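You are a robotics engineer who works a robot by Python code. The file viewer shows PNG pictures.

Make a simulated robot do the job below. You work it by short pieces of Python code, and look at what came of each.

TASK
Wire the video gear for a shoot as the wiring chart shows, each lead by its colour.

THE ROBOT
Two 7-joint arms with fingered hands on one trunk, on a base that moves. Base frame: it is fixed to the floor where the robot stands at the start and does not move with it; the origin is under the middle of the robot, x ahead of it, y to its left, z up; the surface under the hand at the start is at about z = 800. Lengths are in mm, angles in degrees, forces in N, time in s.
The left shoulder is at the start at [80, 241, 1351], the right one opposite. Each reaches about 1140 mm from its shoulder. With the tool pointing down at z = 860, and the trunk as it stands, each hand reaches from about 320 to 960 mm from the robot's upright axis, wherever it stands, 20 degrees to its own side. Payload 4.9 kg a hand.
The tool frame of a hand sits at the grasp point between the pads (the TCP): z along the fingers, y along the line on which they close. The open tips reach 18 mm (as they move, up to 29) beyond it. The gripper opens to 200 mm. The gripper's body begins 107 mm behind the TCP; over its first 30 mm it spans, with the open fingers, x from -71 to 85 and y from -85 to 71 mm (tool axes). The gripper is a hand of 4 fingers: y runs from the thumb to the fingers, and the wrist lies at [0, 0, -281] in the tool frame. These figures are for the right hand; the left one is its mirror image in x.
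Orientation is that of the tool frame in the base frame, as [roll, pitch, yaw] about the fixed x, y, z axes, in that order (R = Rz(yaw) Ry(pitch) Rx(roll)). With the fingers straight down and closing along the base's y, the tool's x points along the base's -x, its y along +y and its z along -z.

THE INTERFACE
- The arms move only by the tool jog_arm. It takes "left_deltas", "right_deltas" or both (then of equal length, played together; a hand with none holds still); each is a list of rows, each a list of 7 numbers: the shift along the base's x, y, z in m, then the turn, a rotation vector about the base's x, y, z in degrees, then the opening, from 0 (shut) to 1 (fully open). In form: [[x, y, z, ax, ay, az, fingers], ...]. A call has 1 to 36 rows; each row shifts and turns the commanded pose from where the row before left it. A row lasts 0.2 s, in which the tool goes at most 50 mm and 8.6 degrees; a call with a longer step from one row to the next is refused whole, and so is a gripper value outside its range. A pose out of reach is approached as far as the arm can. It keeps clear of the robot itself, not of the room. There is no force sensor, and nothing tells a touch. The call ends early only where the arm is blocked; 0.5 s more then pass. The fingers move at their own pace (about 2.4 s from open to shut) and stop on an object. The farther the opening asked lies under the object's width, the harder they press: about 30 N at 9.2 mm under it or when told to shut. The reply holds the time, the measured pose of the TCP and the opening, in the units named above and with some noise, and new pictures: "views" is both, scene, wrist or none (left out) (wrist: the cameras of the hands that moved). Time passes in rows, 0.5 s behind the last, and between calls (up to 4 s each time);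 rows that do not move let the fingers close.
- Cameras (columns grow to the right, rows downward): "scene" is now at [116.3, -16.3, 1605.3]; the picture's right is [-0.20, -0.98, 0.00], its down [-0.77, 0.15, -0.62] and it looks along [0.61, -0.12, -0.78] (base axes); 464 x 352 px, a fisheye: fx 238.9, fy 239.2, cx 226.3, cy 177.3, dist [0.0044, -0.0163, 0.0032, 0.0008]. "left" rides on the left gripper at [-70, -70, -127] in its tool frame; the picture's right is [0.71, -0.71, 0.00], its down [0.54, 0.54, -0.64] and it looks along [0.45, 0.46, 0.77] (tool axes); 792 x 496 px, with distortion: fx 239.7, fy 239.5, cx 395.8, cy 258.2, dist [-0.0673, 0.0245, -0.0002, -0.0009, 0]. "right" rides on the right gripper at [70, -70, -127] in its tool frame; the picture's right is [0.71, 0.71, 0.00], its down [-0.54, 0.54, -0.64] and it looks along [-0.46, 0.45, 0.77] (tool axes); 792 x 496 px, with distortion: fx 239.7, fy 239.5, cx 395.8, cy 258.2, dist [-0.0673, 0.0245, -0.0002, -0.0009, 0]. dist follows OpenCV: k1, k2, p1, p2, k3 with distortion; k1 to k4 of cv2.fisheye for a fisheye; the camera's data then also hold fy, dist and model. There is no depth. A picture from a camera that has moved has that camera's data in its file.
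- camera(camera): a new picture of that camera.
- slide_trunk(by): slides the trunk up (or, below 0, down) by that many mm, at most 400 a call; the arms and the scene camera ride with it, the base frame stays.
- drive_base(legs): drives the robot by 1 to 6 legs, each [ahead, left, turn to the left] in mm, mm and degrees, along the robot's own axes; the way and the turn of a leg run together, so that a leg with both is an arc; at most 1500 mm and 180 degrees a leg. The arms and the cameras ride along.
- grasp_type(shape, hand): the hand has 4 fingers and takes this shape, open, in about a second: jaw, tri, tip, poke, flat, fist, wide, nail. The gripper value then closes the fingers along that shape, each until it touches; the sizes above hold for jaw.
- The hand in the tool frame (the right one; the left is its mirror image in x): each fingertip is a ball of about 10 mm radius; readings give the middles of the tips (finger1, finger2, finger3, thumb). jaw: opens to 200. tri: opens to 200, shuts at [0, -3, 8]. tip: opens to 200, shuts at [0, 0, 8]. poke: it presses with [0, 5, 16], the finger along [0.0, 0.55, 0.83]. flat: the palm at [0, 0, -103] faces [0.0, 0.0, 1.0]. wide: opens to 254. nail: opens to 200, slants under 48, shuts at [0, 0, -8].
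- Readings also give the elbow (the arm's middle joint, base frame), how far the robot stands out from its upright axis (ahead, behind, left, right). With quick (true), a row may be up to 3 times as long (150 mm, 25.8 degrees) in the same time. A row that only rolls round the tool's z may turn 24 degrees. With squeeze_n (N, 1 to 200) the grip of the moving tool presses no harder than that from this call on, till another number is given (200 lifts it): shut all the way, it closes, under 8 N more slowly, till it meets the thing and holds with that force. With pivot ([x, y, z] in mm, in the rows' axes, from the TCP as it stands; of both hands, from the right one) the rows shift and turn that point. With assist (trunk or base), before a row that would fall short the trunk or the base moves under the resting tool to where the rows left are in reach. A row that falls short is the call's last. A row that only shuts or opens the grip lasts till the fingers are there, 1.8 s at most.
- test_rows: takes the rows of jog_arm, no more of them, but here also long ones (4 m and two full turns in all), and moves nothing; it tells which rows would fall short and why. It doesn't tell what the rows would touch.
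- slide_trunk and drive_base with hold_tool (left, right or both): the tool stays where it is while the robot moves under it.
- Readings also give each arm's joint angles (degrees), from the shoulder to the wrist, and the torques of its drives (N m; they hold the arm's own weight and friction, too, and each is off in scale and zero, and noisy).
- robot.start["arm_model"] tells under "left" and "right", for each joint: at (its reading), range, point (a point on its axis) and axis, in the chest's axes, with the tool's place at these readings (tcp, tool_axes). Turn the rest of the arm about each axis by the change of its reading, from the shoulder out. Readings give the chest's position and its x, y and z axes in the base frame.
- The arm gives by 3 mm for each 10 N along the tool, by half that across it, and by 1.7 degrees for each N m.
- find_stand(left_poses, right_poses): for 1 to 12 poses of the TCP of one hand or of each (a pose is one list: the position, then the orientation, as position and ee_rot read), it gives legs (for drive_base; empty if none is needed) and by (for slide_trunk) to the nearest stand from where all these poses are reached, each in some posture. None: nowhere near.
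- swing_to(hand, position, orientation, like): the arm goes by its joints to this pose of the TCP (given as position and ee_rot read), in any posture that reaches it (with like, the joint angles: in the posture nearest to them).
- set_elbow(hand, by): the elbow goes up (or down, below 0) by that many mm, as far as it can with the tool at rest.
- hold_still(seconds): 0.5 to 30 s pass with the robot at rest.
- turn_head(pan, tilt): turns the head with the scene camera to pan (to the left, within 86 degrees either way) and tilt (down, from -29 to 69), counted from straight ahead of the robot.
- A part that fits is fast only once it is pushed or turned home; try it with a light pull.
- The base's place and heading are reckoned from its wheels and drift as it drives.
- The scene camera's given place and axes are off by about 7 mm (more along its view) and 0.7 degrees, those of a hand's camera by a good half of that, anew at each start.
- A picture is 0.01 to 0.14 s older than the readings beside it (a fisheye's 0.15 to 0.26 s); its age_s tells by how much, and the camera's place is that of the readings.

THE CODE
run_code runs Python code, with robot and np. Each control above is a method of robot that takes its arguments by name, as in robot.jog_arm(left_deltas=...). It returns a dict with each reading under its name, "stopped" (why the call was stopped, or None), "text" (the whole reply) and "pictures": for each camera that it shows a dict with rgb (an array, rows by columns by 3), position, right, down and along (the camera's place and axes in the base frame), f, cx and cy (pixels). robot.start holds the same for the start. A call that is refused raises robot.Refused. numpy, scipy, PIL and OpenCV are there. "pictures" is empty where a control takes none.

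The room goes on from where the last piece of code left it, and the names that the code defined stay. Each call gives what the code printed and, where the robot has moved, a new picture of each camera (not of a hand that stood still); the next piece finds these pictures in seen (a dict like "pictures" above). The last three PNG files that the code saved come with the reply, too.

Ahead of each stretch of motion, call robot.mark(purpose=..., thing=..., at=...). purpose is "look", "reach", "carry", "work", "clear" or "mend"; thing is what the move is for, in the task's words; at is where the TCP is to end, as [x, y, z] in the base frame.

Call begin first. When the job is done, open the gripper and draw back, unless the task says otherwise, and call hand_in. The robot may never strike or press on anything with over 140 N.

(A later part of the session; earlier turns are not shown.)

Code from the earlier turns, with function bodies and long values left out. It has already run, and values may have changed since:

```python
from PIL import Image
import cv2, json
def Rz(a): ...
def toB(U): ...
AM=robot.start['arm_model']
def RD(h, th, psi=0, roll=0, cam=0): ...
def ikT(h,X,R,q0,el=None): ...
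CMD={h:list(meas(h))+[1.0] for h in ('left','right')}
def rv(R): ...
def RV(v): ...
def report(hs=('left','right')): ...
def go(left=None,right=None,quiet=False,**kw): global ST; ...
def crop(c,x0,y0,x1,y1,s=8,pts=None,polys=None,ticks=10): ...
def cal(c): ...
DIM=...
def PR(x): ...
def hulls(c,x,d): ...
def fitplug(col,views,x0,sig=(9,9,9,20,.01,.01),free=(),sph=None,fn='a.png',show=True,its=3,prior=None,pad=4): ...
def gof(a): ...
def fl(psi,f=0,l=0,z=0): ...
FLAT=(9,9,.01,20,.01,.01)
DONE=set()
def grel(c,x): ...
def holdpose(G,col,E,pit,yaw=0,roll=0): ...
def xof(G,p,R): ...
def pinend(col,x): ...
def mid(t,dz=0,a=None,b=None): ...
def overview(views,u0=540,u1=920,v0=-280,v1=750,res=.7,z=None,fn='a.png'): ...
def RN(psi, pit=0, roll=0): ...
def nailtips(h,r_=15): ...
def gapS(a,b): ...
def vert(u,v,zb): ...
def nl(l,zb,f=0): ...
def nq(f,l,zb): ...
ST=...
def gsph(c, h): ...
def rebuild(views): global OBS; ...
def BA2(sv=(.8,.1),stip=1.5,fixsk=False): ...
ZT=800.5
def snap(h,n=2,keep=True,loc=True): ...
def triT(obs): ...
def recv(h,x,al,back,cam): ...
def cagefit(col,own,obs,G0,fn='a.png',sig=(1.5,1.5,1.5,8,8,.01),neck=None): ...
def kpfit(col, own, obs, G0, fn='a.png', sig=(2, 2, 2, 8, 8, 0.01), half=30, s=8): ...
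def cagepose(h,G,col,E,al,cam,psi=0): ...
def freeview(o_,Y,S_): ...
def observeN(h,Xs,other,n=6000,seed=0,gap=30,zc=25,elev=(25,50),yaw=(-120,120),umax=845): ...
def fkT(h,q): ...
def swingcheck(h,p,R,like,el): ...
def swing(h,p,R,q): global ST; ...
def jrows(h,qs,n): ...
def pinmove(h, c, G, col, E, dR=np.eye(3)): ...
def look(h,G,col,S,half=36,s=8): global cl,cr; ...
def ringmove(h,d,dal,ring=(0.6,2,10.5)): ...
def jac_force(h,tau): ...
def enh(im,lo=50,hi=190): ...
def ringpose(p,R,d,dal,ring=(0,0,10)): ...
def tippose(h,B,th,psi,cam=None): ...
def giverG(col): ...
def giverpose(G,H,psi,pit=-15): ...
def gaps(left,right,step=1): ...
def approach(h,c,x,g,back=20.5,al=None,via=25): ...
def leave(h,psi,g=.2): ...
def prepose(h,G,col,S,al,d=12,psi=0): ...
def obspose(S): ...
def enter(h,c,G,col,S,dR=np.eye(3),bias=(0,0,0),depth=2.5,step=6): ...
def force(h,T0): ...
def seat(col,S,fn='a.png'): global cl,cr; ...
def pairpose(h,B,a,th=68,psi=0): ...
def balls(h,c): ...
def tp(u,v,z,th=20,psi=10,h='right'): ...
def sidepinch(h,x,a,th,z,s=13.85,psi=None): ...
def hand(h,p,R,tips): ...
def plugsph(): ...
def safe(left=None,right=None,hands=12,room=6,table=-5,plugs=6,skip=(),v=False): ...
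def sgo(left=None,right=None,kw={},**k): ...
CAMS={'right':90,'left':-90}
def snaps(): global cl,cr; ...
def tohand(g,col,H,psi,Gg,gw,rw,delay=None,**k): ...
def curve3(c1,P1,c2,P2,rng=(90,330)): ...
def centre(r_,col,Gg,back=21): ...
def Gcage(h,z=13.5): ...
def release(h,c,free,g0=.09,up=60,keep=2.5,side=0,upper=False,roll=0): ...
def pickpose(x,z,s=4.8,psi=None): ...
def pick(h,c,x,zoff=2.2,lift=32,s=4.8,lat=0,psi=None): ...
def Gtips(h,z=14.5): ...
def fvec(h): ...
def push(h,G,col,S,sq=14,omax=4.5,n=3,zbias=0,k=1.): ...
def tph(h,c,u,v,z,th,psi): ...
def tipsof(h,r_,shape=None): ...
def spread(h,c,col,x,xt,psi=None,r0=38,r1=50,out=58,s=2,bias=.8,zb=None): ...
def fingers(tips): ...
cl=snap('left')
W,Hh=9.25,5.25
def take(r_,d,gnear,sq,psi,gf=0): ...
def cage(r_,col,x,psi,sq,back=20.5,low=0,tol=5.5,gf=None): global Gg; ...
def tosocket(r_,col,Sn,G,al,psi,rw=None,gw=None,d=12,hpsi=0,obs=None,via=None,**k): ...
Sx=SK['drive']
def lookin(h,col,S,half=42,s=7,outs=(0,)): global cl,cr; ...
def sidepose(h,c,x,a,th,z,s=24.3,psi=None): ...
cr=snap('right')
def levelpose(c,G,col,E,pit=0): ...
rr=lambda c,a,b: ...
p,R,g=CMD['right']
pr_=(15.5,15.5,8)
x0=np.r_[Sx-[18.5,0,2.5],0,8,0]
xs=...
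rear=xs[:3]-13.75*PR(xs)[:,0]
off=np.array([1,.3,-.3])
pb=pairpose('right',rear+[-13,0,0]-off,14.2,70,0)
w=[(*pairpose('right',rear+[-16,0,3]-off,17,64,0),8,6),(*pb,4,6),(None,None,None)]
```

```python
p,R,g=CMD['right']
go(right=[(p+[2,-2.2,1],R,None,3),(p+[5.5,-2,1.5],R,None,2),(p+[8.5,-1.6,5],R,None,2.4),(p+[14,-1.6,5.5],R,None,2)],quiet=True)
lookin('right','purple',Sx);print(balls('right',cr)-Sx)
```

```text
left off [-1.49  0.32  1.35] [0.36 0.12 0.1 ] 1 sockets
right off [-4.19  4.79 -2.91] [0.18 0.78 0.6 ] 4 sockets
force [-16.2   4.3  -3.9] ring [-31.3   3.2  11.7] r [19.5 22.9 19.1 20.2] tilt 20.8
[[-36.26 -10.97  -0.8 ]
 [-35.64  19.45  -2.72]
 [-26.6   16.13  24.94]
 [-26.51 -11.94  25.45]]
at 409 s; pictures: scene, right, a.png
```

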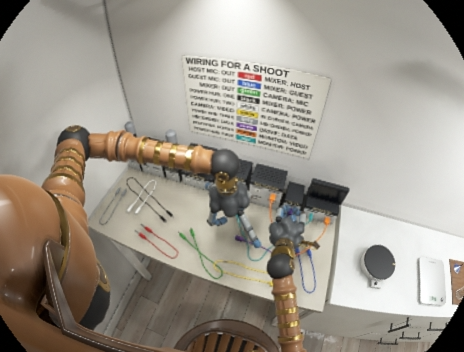

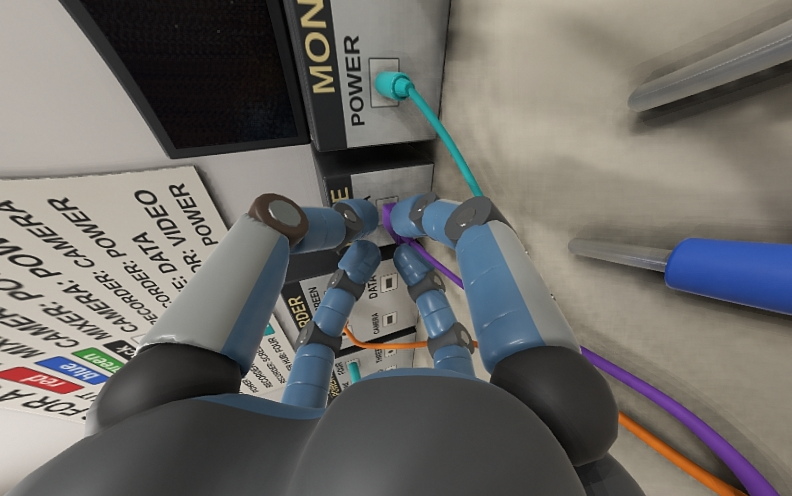

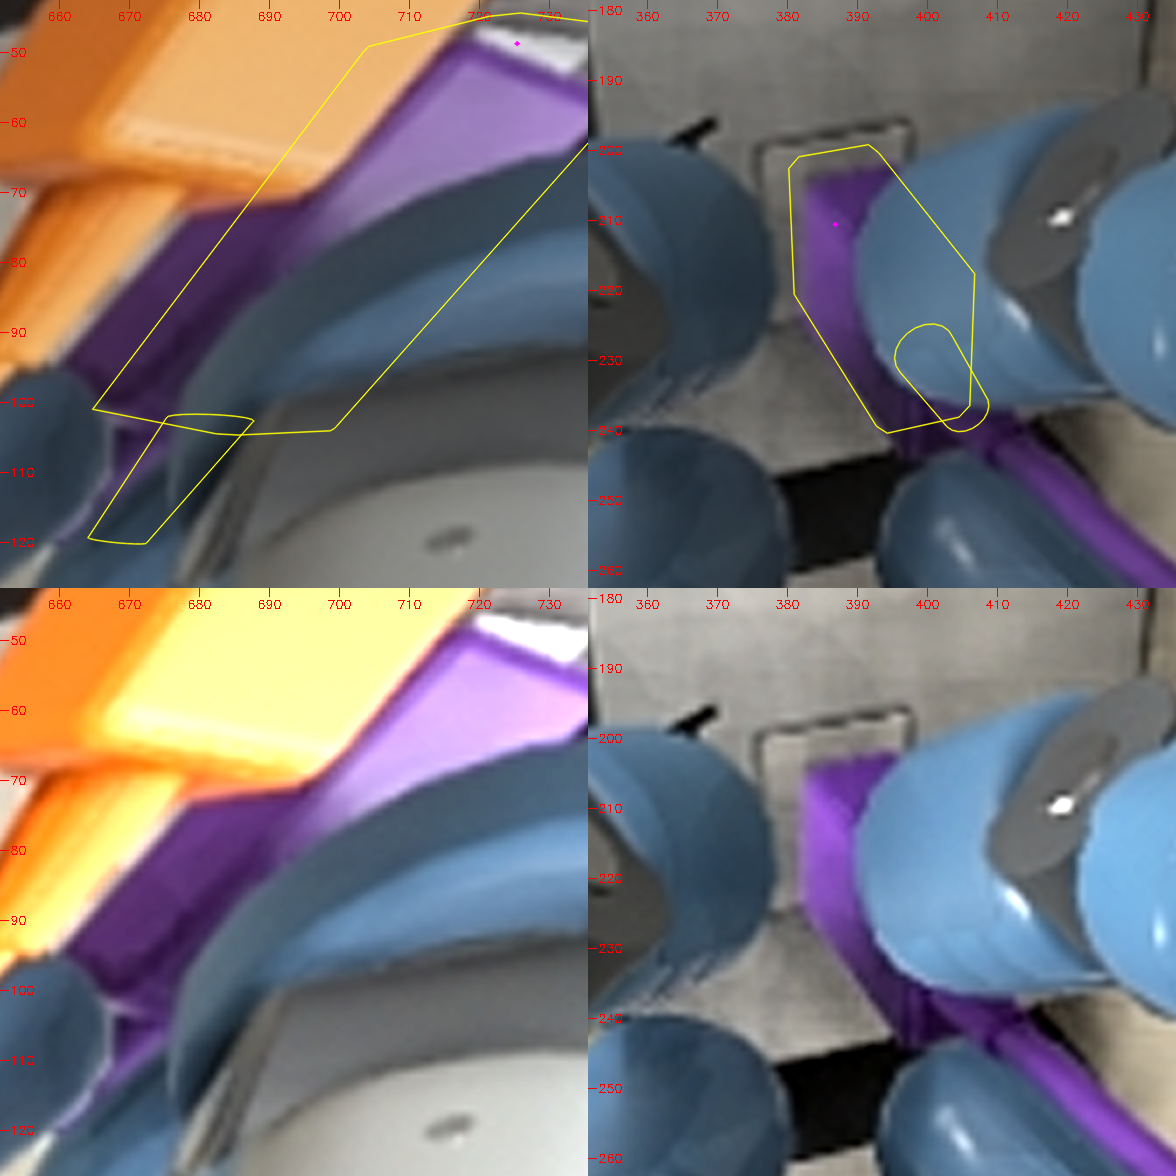

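```python
p,R,g=CMD['right']
go(right=[(p+[-.5,-3,1],R,None,1.7),(p+[1.5,-6,2],R,None,1.9)],quiet=True)
lookin('right','purple',Sx);print(balls('right',cr)-Sx)
```

```text
left off [-1.56  0.62  1.3 ] [0.29 0.09 0.13] 1 sockets
right off [-5.58  7.22 -2.98] [0.29 0.84 0.87] 4 sockets
force [-19.4   6.8  -5.8] ring [-31.6  -0.6  14.2] r [19.5 21.2 19.1 20.2] tilt 20.8
[[-36.11 -14.5    1.1 ]
 [-37.24  14.97   1.44]
 [-26.55  12.59  26.88]
 [-26.32 -15.48  27.34]]
at 410 s; pictures: scene, right, a.png
```

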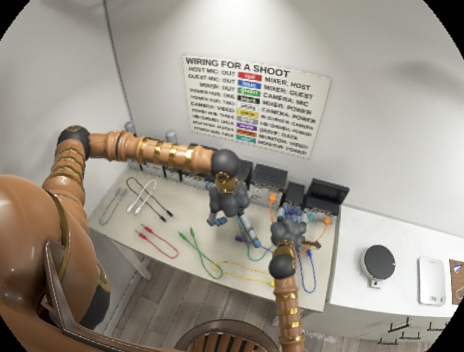

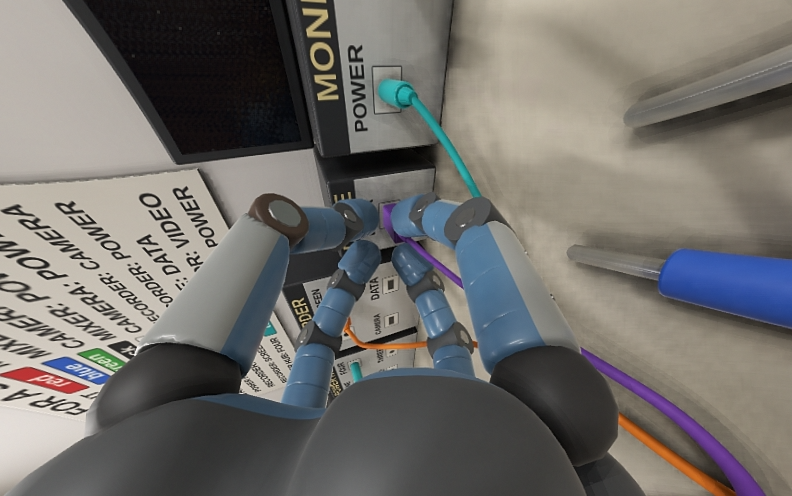

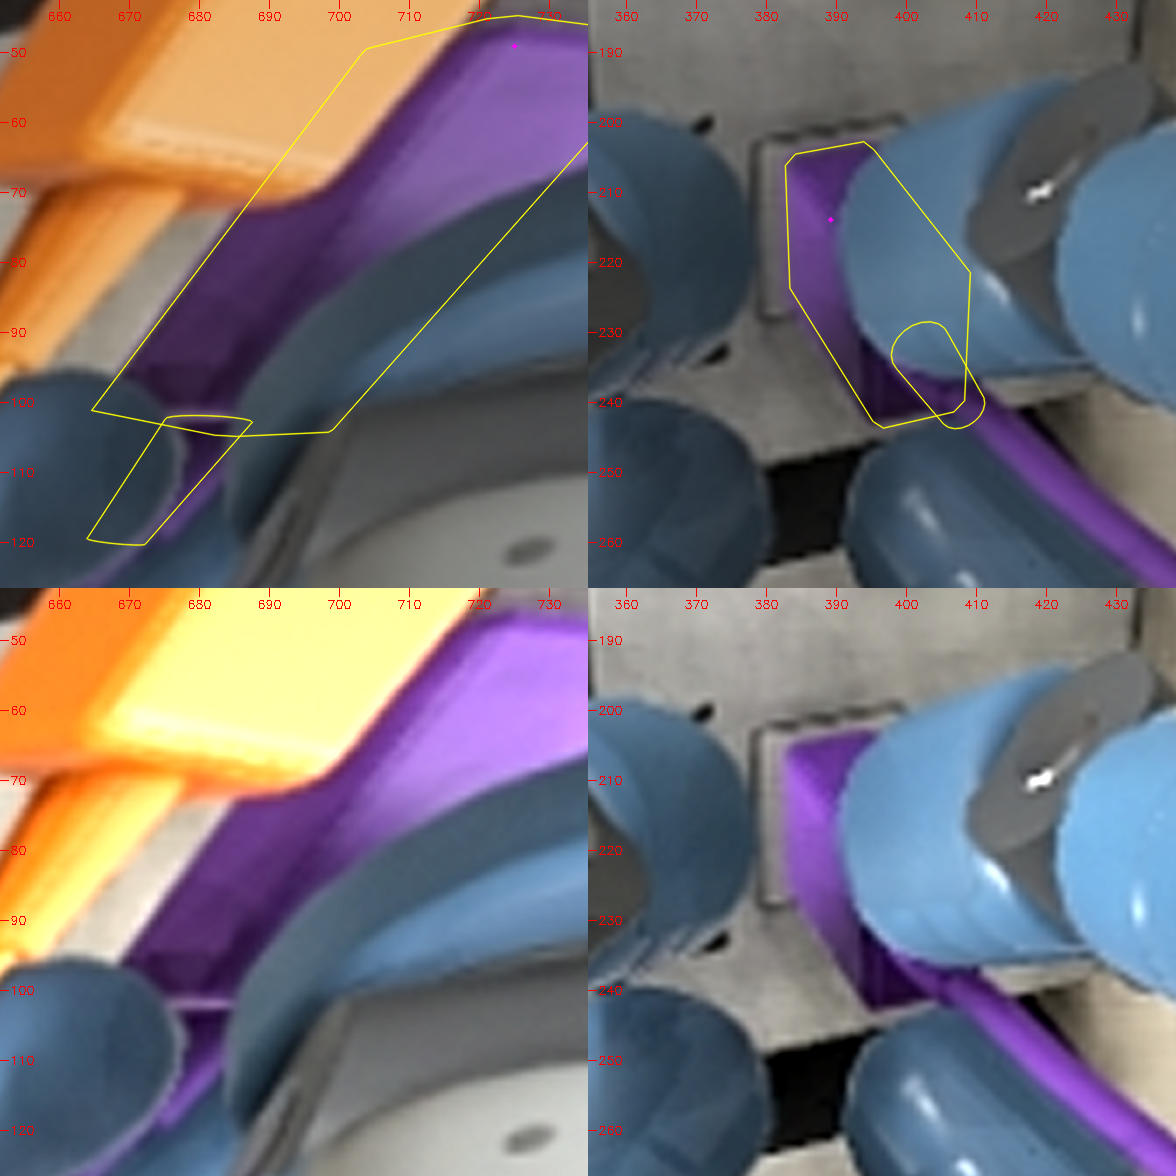

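```python
p,R,g=CMD['right']
w=[(p+[-7,5.5,-1.5],R,None,5),(p+[-20,6,0],R,.2,13),(*ringpose(p,R,[-42,8,28],8),.22,22,6),(*ringpose(p,R,[-62,10,80],20),.22,30,7)]
robot.mark(purpose='clear',thing='purple plug in DRIVE DATA',at=toB(w[-1][0]).tolist())
sgo(right=w,kw=dict(quiet=True));DONE.add('drive');seat('purple',Sx)
cs=snap('scene');overview([cl,cr,cs],u0=540,u1=920,v0=-270,v1=400,res=.5,fn='b.png');report()
```

```text
{'r:table': (13.3, 2, 12), 'r:drive': (14.6, 0, 36)} 8 rows
left off [-1.02  0.18  1.29] [0.31 0.19 0.11] 1 sockets
right off [ 0.47  1.04 -0.94] [0.04 0.04 0.12] 5 sockets
left pos [758.27 145.56 902.5 ] err [-0.44 -0.22  1.55] rot [0.31 0.27 0.11] gap 39.0 q [  53.2   80.1 -109.   126.5   64.6  -77.3 -136.9] el [ 592.36  542.73 1260.2 ]
right pos [810.01 -55.97 942.3 ] err [0.17 0.52 0.12] rot [0.06 0.08 0.2 ] gap 44.6 q [  -0.2   -4.4  -33.6  131.7  -26.8  -83.  -110.6] el [ 292.88 -238.55  901.1 ]
at 412 s; pictures: scene, right, a.png, b.png
```

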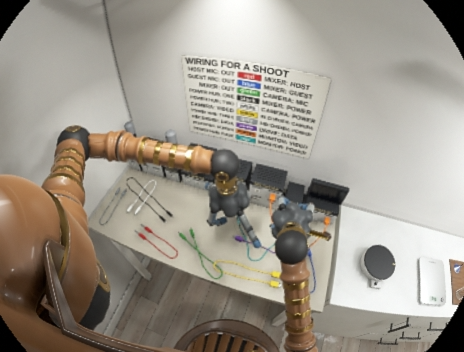

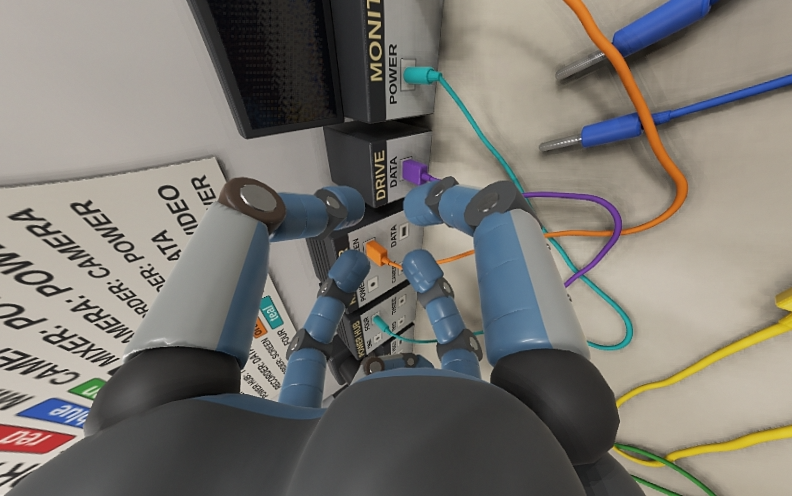

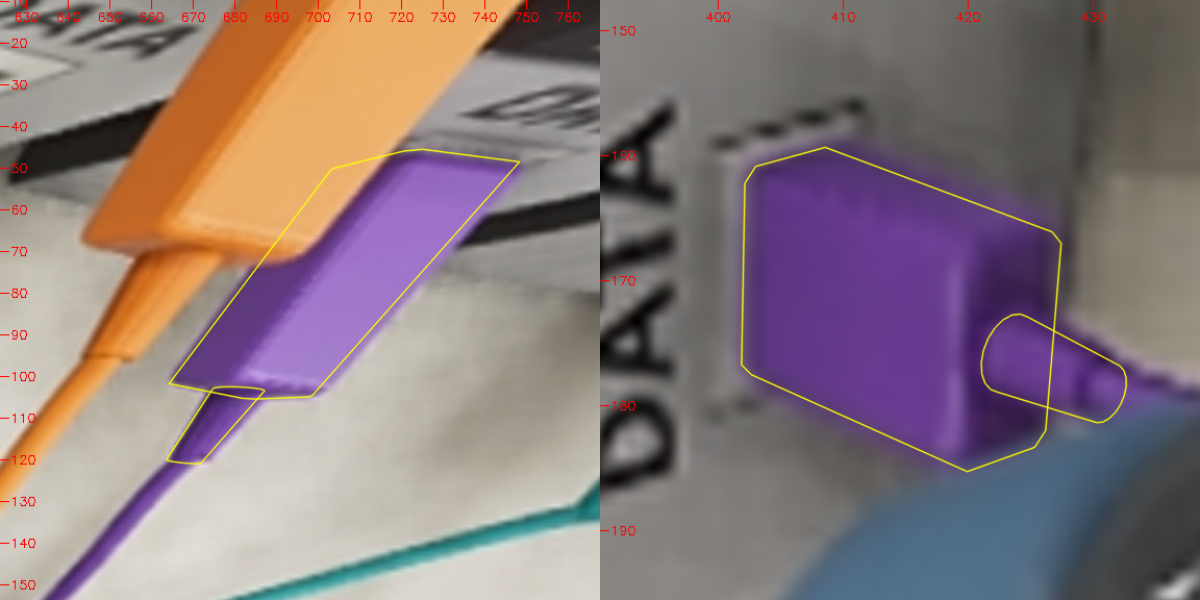

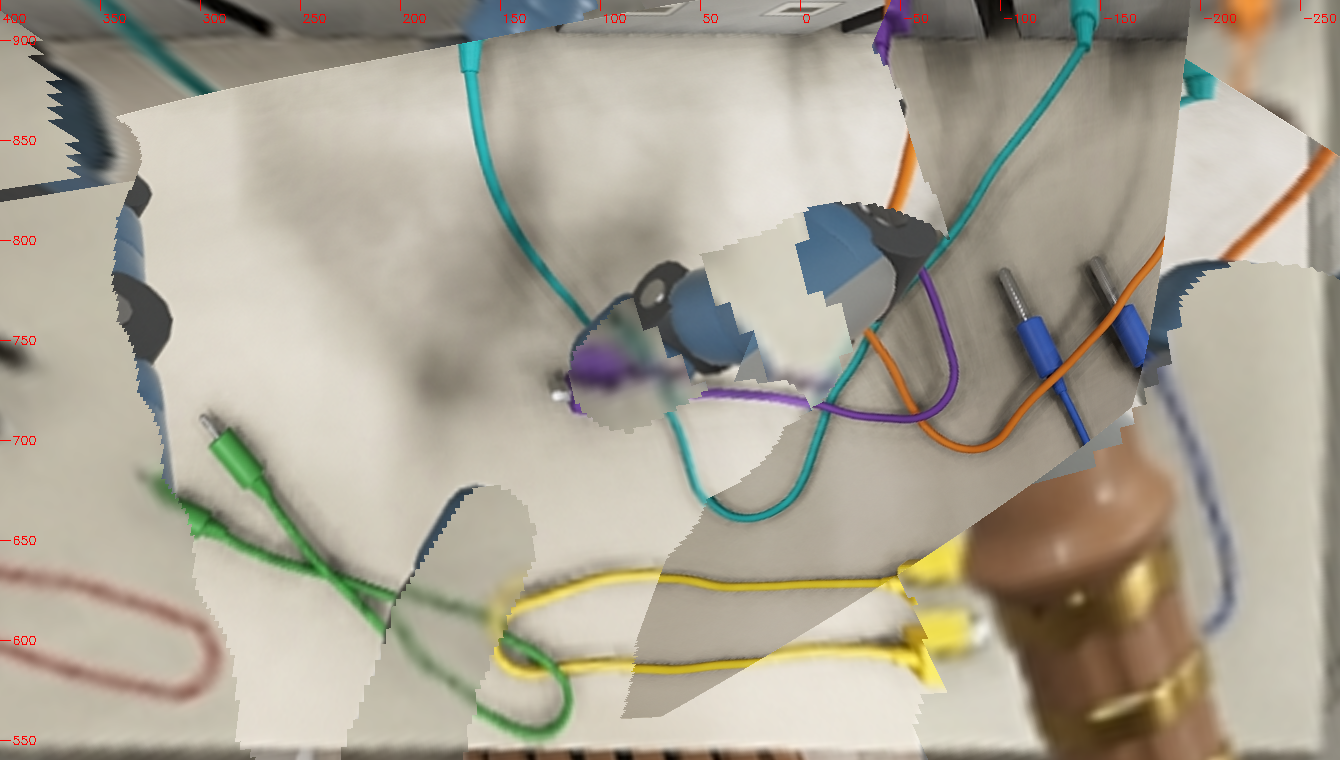

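```python
q0=np.array(ST['right_joint angles'])
for cam in (90,0,-90):
    q=q0.copy();out=[]
    for p_,th,ps,cm in [((790,-20,930),45,30,60+ (cam-90)/3+30),((750,40,900),43,60,90+(cam-90)*2/3),((725,100,830),41,88,cam),((800,60,860),45,40,cam),((873,25,852),48,0,cam)]:
        q,e,pts=ikT('right',np.array(p_,float),RD('right',th,ps,0,cm),q,920);out.append((q.round(),round(float(np.max(e)),1)))
    print(cam,out[2],out[4])
print(AM['right'] if isinstance(AM,dict) and 'right' in AM else AM.keys())
```

```text
90 (array([  49.,   25.,  -91.,  111.,   51.,  -75., -172.]), 0.1) (array([ 28.,  14., -76., 110., -22., -81., -87.]), 0.0)
0 (array([-107.,  -49.,   39.,  113.,  -33.,   -3., -172.]), 199.3) (array([-107.,   -7.,   61.,  112.,  -33.,  -69., -172.]), 56.1)
-90 (array([-107.,  -16.,   71.,  118., -139.,   76., -172.]), 47.1) (array([-107.,  -15.,   79.,  116., -164.,   65., -112.]), 135.5)
{'at': [62.43, 80.9, -66.18, 116.67, 92.19, -115.2, -37.23], 'range': [[-107.0, 107.0], [-66.0, 124.0], [-147.0, 147.0], [2.0, 147.0], [-164.0, 164.0], [-115.0, 115.0], [-172.0, 172.0]], 'point': [[73.6, -240.4, 110.9], [74.1, -240.5, 0.6], [135.5, -357.9, -20.4], [313.5, -616.7, -52.5], [417.9, -547.1, 6.0], [570.6, -344.7, 126.5], [571.1, -344.8, 56.5]], 'axis': [[0.0044, -0.0003, -1.0], [-0.8864, -0.4628, -0.0037], [0.4577, -0.8753, -0.1559], [-0.2949, -0.3149, 0.9021], [0.544, 0.7208, 0.4294], [0.7962, -0.6049, 0.0068], [0.0078, -0.0009, -1.0]], 'slides': [False, False, False, False, False, False, False], 'tcp': [572.8, -345.0, -154.2], 'tool_axes': [[-1.0, 0.0, -0.0078], [0.0, 1.0, -0.0009], [0.0078, -0.0009, -1.0]]}
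at 412 s; pictures: none, as the robot has not moved
```

```python
def pairpose(h,B,a,th=68,psi=0,cam=None):
    R=RD(h,th,psi,0,CAMS[h] if cam is None else cam);r_=a*2**.5;t=tipsof(h,r_,'jaw')@R.T;i=np.argsort(t[:,2])[:2]
    return np.array(B,float)-t[i].mean(0),R,(r_-10)/100
CAMS['right']=180
ph,Rh,gh=pairpose('right',(725,72,838),23,41,88)
wr=[((775,-35,945),RD('right',42,25,0,115),gh,25),((738,25,915),RD('right',40,65,0,158),gh,28),(ph+[0,-6,18],Rh,gh,25),(ph,Rh,gh,12)]
wl=[((768,235,930),RN(-122,-1,6),None,30),((775,325,925),RN(-118,-1,7),None,28)]
robot.mark(purpose='reach',thing='purple plug, by its flat sides',at=toB(ph).tolist())
sgo(left=wl,right=wr,v=True);C=snaps()
Image.fromarray(np.hstack([overview([c],u0=660,u1=800,v0=20,v1=160,res=.24,z=803,fn=None) for c in (cl,cr)])).save('a.png')
```

```text
{} 12 rows
left [  56.   80. -108.  123.   66.  -80. -157.    0.] [  75.   80. -104.  126.   70.  -78. -140.    0.]
right [   1.   -4.  -32.  114.  -18.  -99. -112.    0.] [  7.   5. -26. 136.  40. -86. -97.   0.]
left pos [773.75 324.16 926.1 ] err [-1.25 -0.84  1.1 ] rot [ 0.18 -0.09 -0.3 ] gap 39.0 q [  73.3   85.6 -108.1  124.    71.5  -71.9 -153.8] el [ 464.55  628.35 1306.  ]
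right pos [725.6   84.87 858.8 ] err [ 0.18  0.77 -0.33] rot [-0.02 -0.09  0.02] gap 46.2 q [  4.9   4.4 -27.8 115.   38.9 -96.6 -97.9] el [ 362.81 -254.74  913.2 ]
left off [-0.82 -0.63  0.72] [ 0.26 -0.13 -0.3 ] 5 sockets
right off [ 0.25  0.66 -1.27] [-0.01 -0.06  0.01] 3 sockets
at 415 s; pictures: scene, right, left, a.png
```

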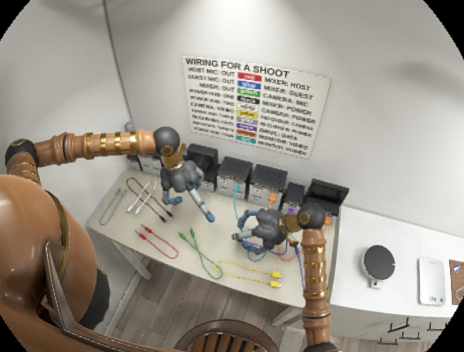

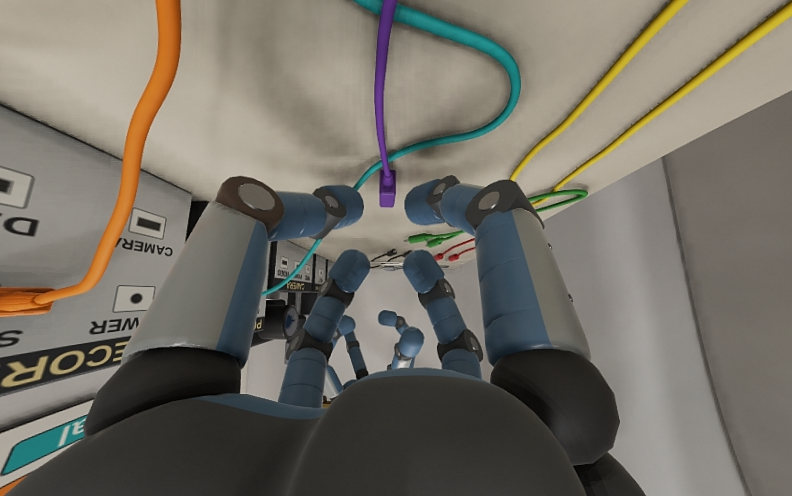

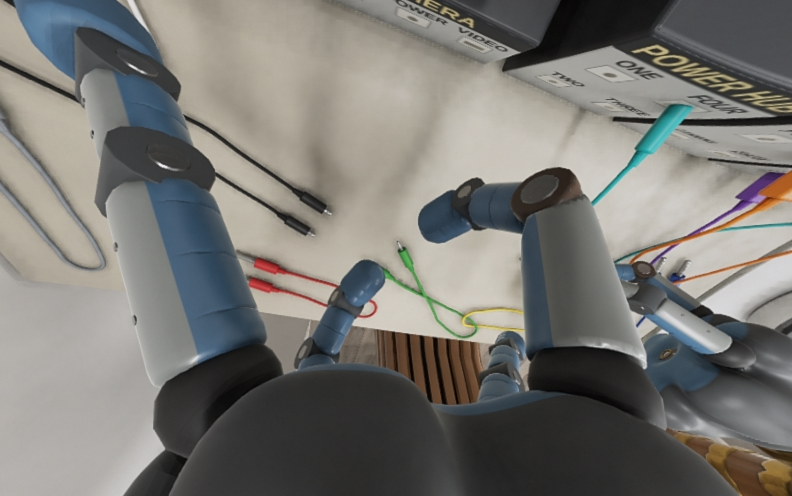

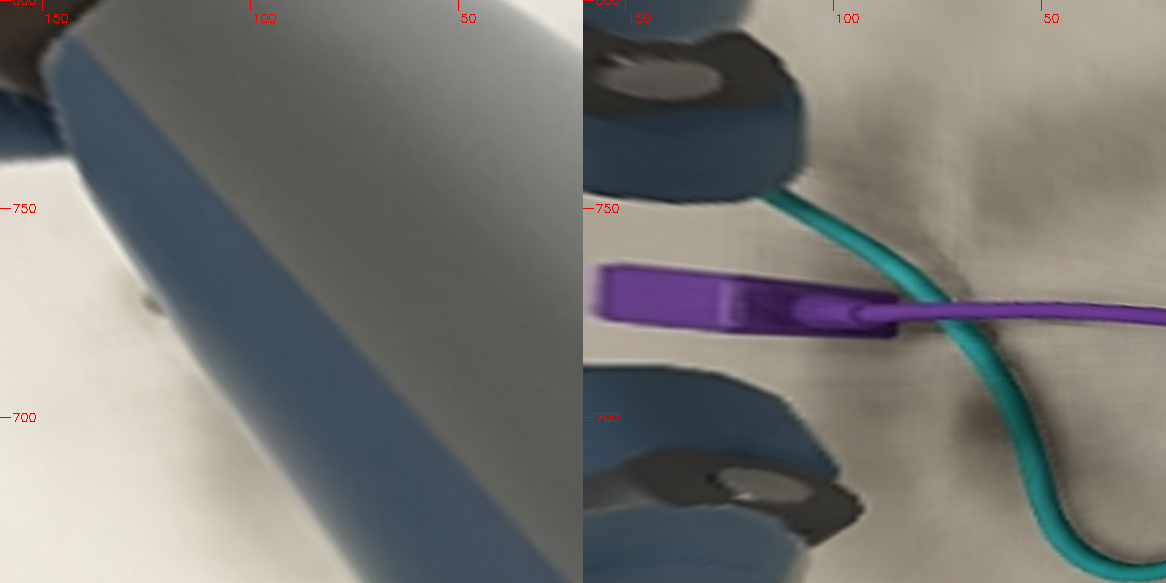

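```python
xb=fitplug('purple',[cr],[727,99,ZT+9.25,86,0,90],sig=FLAT,fn='b.png');print(xb)
off=cr['off'];R=CMD['right'][1]
def PP(lat,z,f=-3): return pairpose('right',np.r_[xb[:2],z]+fl(xb[3],f,lat),23,38,xb[3])[0]-off
Rq=RD('right',38,xb[3],0,180)
w=[(PP(0,829,-10),Rq,None,14),(PP(2,821),Rq,None,8),(PP(17,821),Rq,None,7.5),(PP(18,814),Rq,None,7),(PP(31,813.5,-4.5),Rq,None,7),(PP(26,820,-12),Rq,None,10)]
robot.mark(purpose='work',thing='purple plug, tipped flat',at=toB(w[-2][0]).tolist())
sgo(right=w,kw=dict(quiet=True));C=snaps()
Image.fromarray(np.hstack([crop(cal(cr),330,140,450,260,5,ticks=20),cv2.resize(overview([cr],u0=650,u1=790,v0=20,v1=160,res=.24,z=803,fn=None),(600,600))])).save('a.png')
```

```text
[725.83 101.58 809.75  83.1    0.    90.  ]
{'r:table': (3.2, 9, 0)} 12 rows
left off [-0.91 -0.87  0.83] [ 0.29 -0.12 -0.3 ] 5 sockets
right off [ 2.08  1.36 -1.  ] [0.03 0.02 0.05] 4 sockets
at 418 s; pictures: scene, right, b.png, a.png
```

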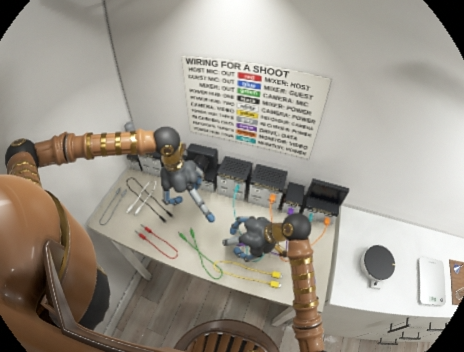

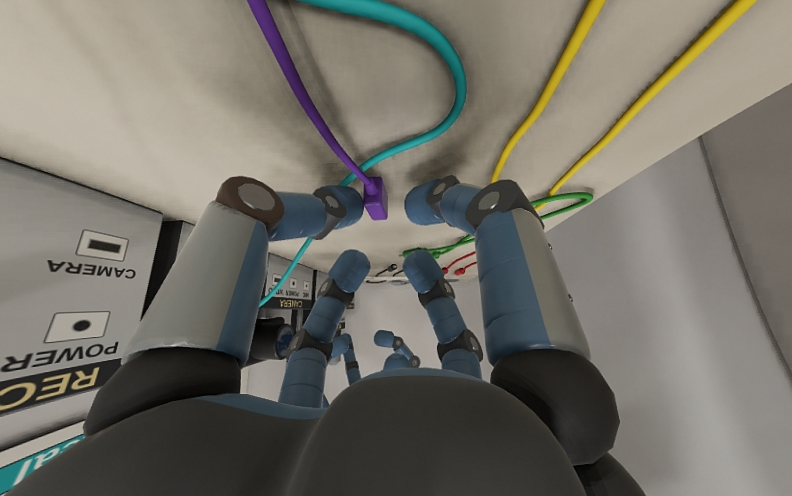

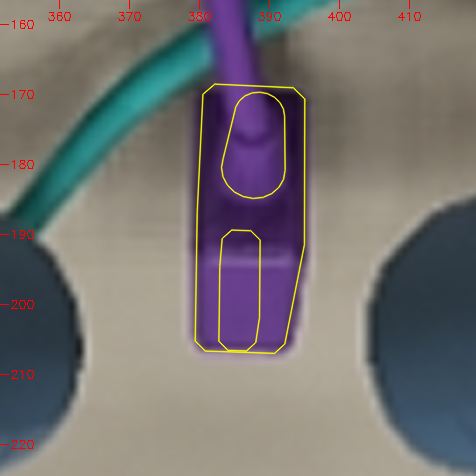

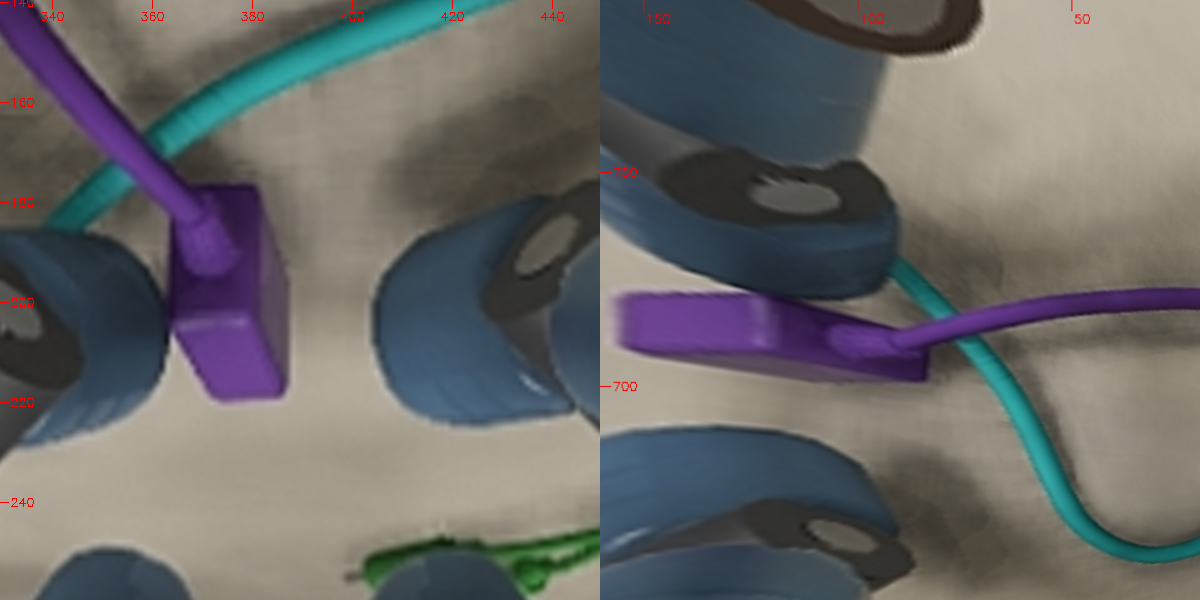

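```python
xb=fitplug('purple',[cr],[706,101,ZT+9.25,93,0,90],sig=FLAT,fn='b.png');print(xb,(balls('right',cr)-np.r_[xb[:2],0])@Rz(xb[3]))
off=cr['off'];Rq=RD('right',38,xb[3]-3,0,180)
def PP(lat,z,f=-3): return pairpose('right',np.r_[xb[:2],z]+fl(xb[3],f,lat),23,38,xb[3]-3)[0]-off
w=[(PP(4,817,-1),Rq,None,8),(PP(8,817,-1),Rq,None,4),(PP(16,822,-1),Rq,None,5),(PP(22,826,-1),Rq,None,7.5),(PP(16,827,-14),Rq,None,15)]
sgo(right=w,kw=dict(quiet=True));C=snaps()
Image.fromarray(np.hstack([crop(cal(cr),330,140,450,260,5,ticks=20),cv2.resize(overview([cr],u0=630,u1=770,v0=20,v1=160,res=.24,z=803,fn=None),(600,600))])).save('a.png')
```

```text
[707.94 101.16 809.75  86.76  -0.    90.  ] [[ -6.45  29.45 820.95]
 [ 29.23  27.47 848.26]
 [ 26.56 -17.35 848.61]
 [ -9.43 -16.14 820.84]]
{'r:table': (6.4, 2, 0)} 7 rows
left off [-0.64 -0.99  0.69] [ 0.27 -0.12 -0.31] 5 sockets
right off [ 3.23  1.59 -0.59] [ 0.06  0.14 -0.08] 4 sockets
at 420 s; pictures: scene, right, b.png, a.png
```

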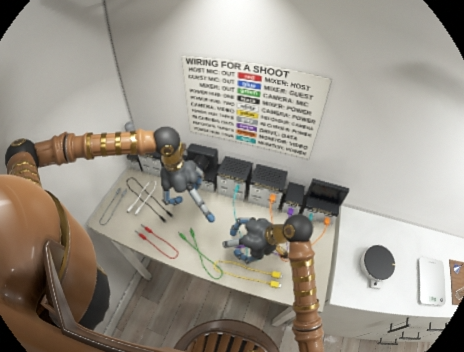

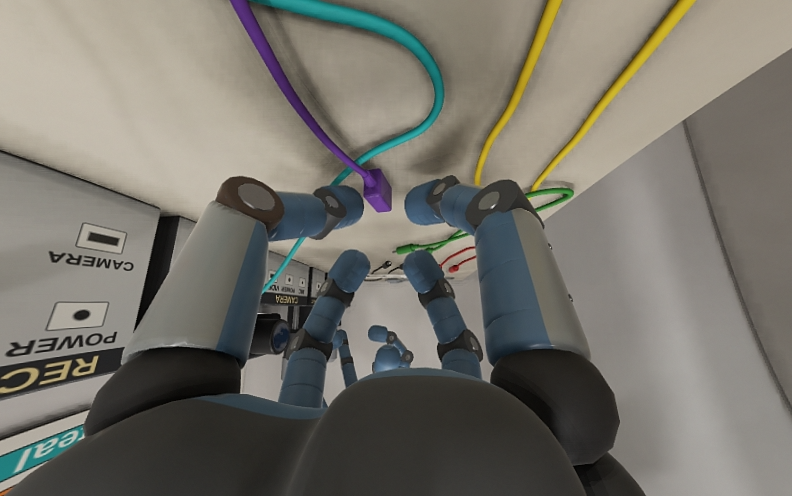

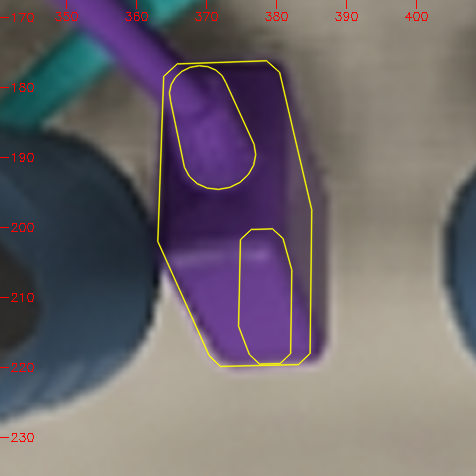

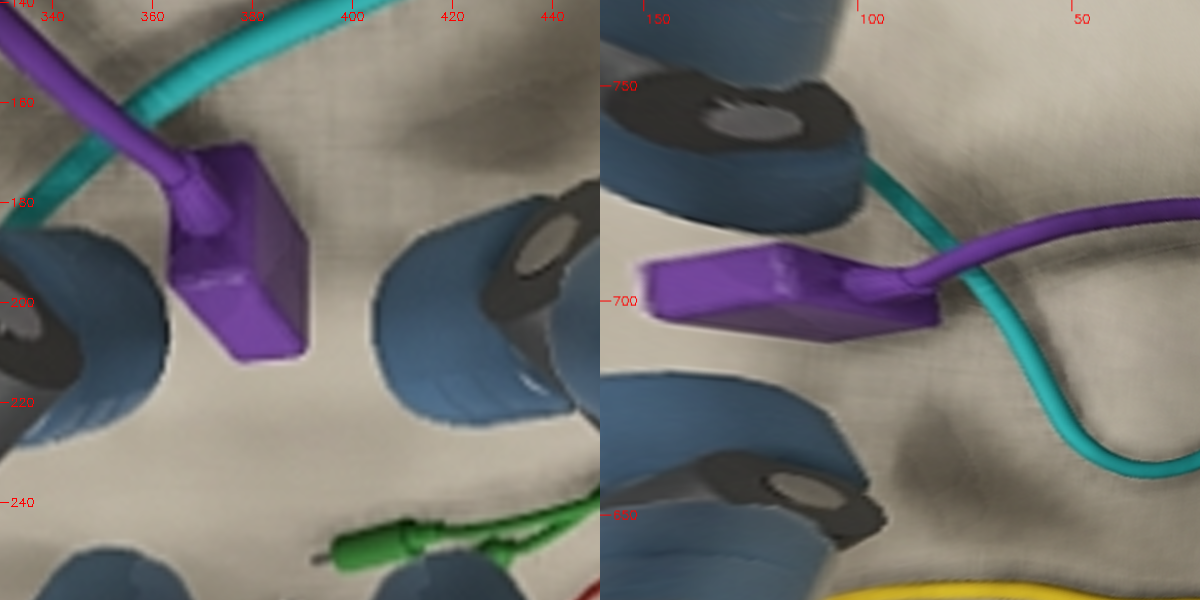

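```python
xb=fitplug('purple',[cr],[703,101,ZT+9.25,97,0,90],sig=FLAT,show=False);print(xb,(balls('right',cr)-np.r_[xb[:2],0])@Rz(xb[3]))
off=cr['off']-[2,0,0];Rq=RD('right',38,xb[3]-3,0,180)
w=[(PP(-2,820,-2),Rq,None,12),(PP(-8,819,-2),Rq,None,6),(PP(-16,823,-2),Rq,None,5),(PP(-24,825,-2),Rq,None,8),(PP(-16,828,-12),Rq,None,15)]
sgo(right=w,kw=dict(quiet=True));C=snaps()
Image.fromarray(np.hstack([crop(cal(cr),330,140,450,260,5,ticks=20),cv2.resize(overview([cr],u0=650,u1=790,v0=20,v1=160,res=.24,z=803,fn=None),(600,600))])).save('a.png')
```

```text
[698.86  99.1  809.75  95.94  -0.    90.  ] [[ -5.05  29.54 828.12]
 [ 29.91  22.17 855.45]
 [ 20.52 -21.74 855.71]
 [-14.86 -15.07 827.92]]
{'r:table': (8.0, 3, 0)} 9 rows
left off [-1.2  -0.99  1.26] [ 0.27 -0.1  -0.31] 5 sockets
right off [ 0.52  0.31 -1.2 ] [-0.13  0.02 -0.29] 3 sockets
at 422 s; pictures: scene, right, a.png
```

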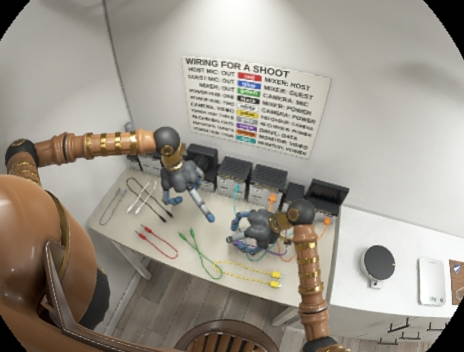

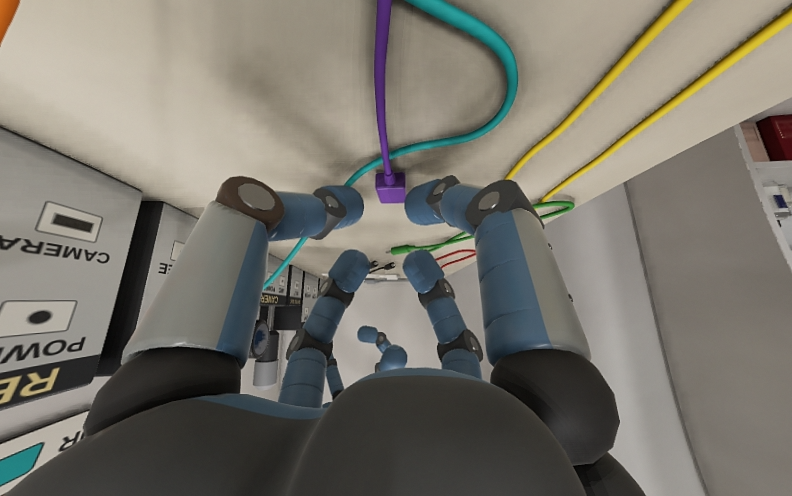

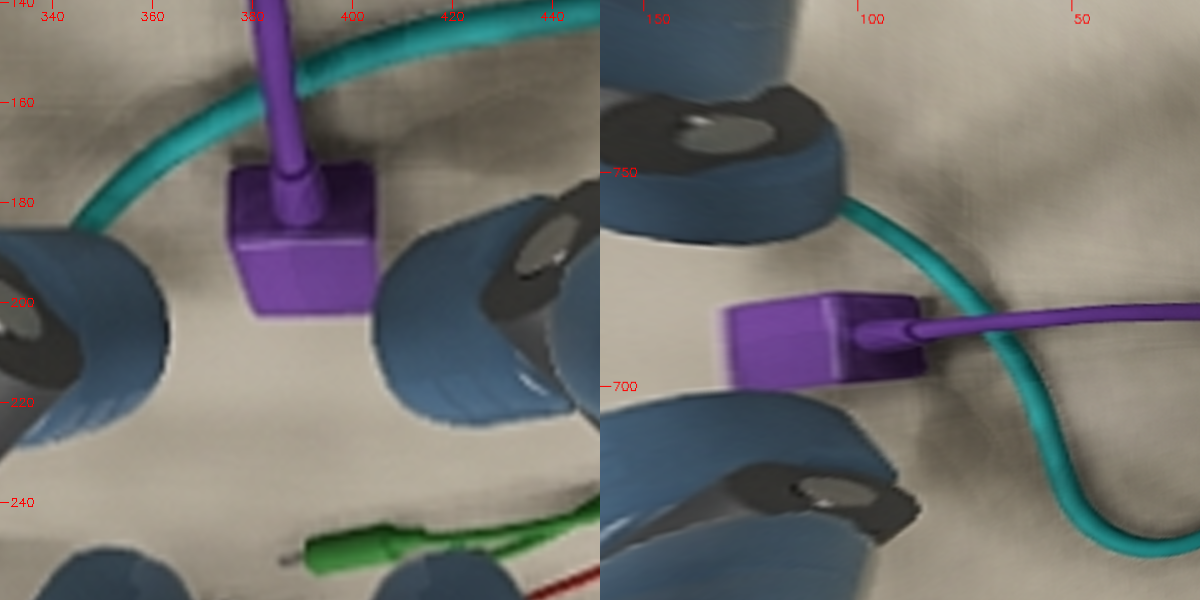

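```python
xb=fitplug('purple',[cr],[710,102,ZT+5.25,96,0,0],sig=FLAT,show=False);print(xb)
off=cr['off']+[1,0,0];Rq=RD('right',38,xb[3]-3,0,180)
w=[(PP(1.5,818,-5),Rq,None,10),(PP(3,815.5,-5),Rq,None,5),(PP(13,814,-5),Rq,None,5),(PP(9.5,813,-12.5),Rq,None,8)]
robot.mark(purpose='reach',thing='purple plug, by its flat sides',at=toB(w[-1][0]).tolist())
sgo(right=w,kw=dict(quiet=True));C=snaps()
xb=fitplug('purple',[cr],np.r_[xb[:3]+fl(xb[3],0,9),xb[3]-5,0,0],sig=FLAT,show=False);print(xb,(balls('right',cr)-np.r_[xb[:2],0])@Rz(xb[3]))
Image.fromarray(np.hstack([crop(cal(cr),330,140,450,260,5,ticks=20,polys=hulls(cal(cr),xb,DIM['usb'])),cv2.resize(overview([cr],u0=650,u1=790,v0=20,v1=160,res=.24,z=803,fn=None),(600,600))])).save('a.png')
```

```text
[710.37 102.04 805.75  97.42  -0.     0.  ]
{'r:table': (2.6, 7, 0)} 8 rows
left off [-0.74 -0.65  0.74] [ 0.21 -0.06 -0.33] 5 sockets
right off [ 1.05  0.53 -0.63] [-0.17 -0.24 -0.29] 1 sockets
[702.3   98.21 805.75 101.14  -0.    -0.  ] [[ -6.48  24.27 814.2 ]
 [ 29.14  20.28 841.37]
 [ 23.82 -24.3  841.92]
 [-12.16 -21.06 814.29]]
at 424 s; pictures: scene, right, a.png
```

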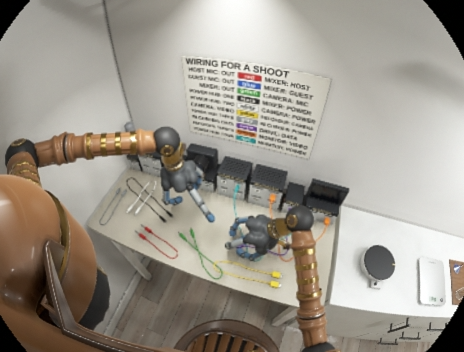

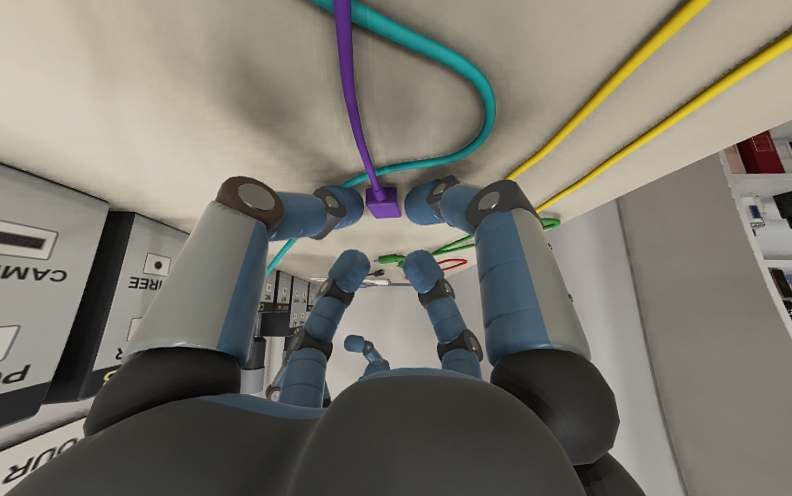

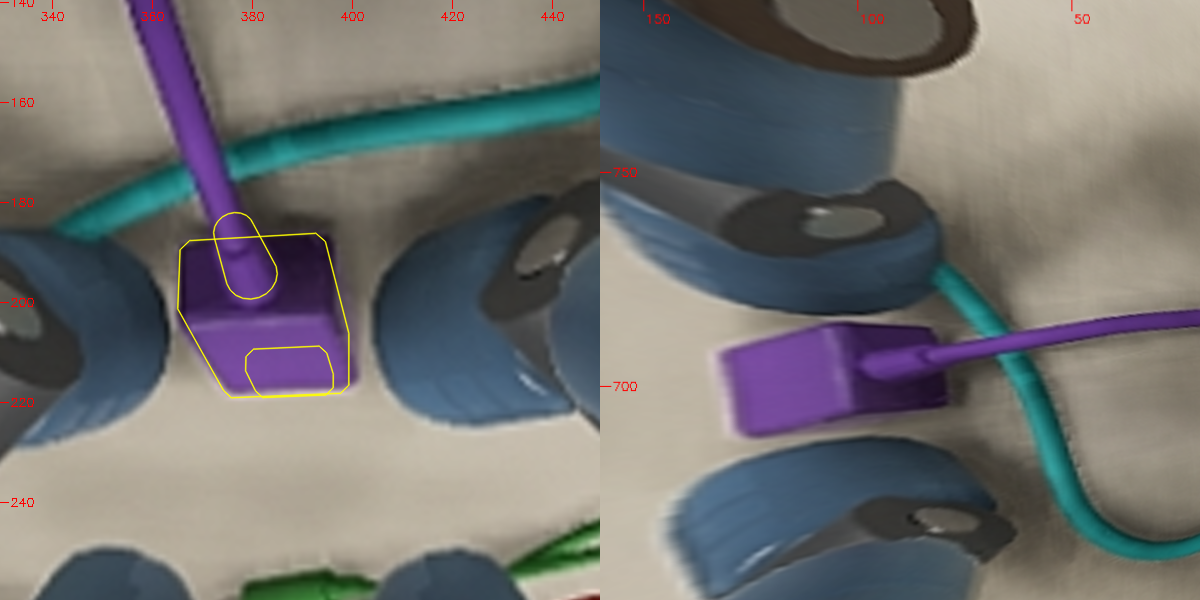

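```python
def sidepick(h,c,x,th,f=-12.3,sq=8,z0=810.0):
    off=c['off'].copy();dR=RV(-rv(c['tcp'][1]@c['cmd'][1].T))
    p,R,g=pairpose(h,np.r_[x[:2],z0]+fl(x[3],f),23,th,x[3]);p=p-off;R=dR@R
    sgo(**{h:[(p+[0,0,1],R,None,4,4),(p,R,None,3),(p+[0,0,-2],R,.19,3),(p+[0,0,-3.2],R,0,3),(None,None,0)]},kw=dict(squeeze_n=sq,quiet=True),table=-7)
    go(**{h:[(p+[0,0,3],R,0,3.2),(p+[0,0,26],R,0,8)]},quiet=True);print(ST[h+'_fingertips'],ST[h+'_finger_gap'])
xb[1]=99.8;xb[3]=102
sidepick('right',cr,xb,39);C=snaps()
p,R=cr['tcp'];t=balls('right',cr);j=np.argsort(t[:,2]);b=t[j[:2]].mean(0);x0=np.r_[b+fl(102,11,0,-7),102,-7,0]
x1=fitplug('purple',[cr],x0,sig=(2,2,2,4,8,3),fn='a.png');print(x1,'hinge',PR(x1).T@(b-x1[:3]))
```

```text
{'r:table': (-1.5, 3, 54)} 6 rows
[[21.0, 4.2, 5.2], [-0.5, 16.9, 2.3], [-15.4, 0.0, 2.7], [-0.4, -24.0, 5.5]] 34.8
left off [-0.67 -0.76  0.48] [ 0.23 -0.12 -0.32] 5 sockets
right off [ 1.57  0.46 -0.69] [0.1  0.05 0.1 ] 2 sockets
[701.18 103.36 836.38 100.36  -1.82   9.33] hinge [-11.21   0.22   6.77]
at 427 s; pictures: scene, right, a.png
```

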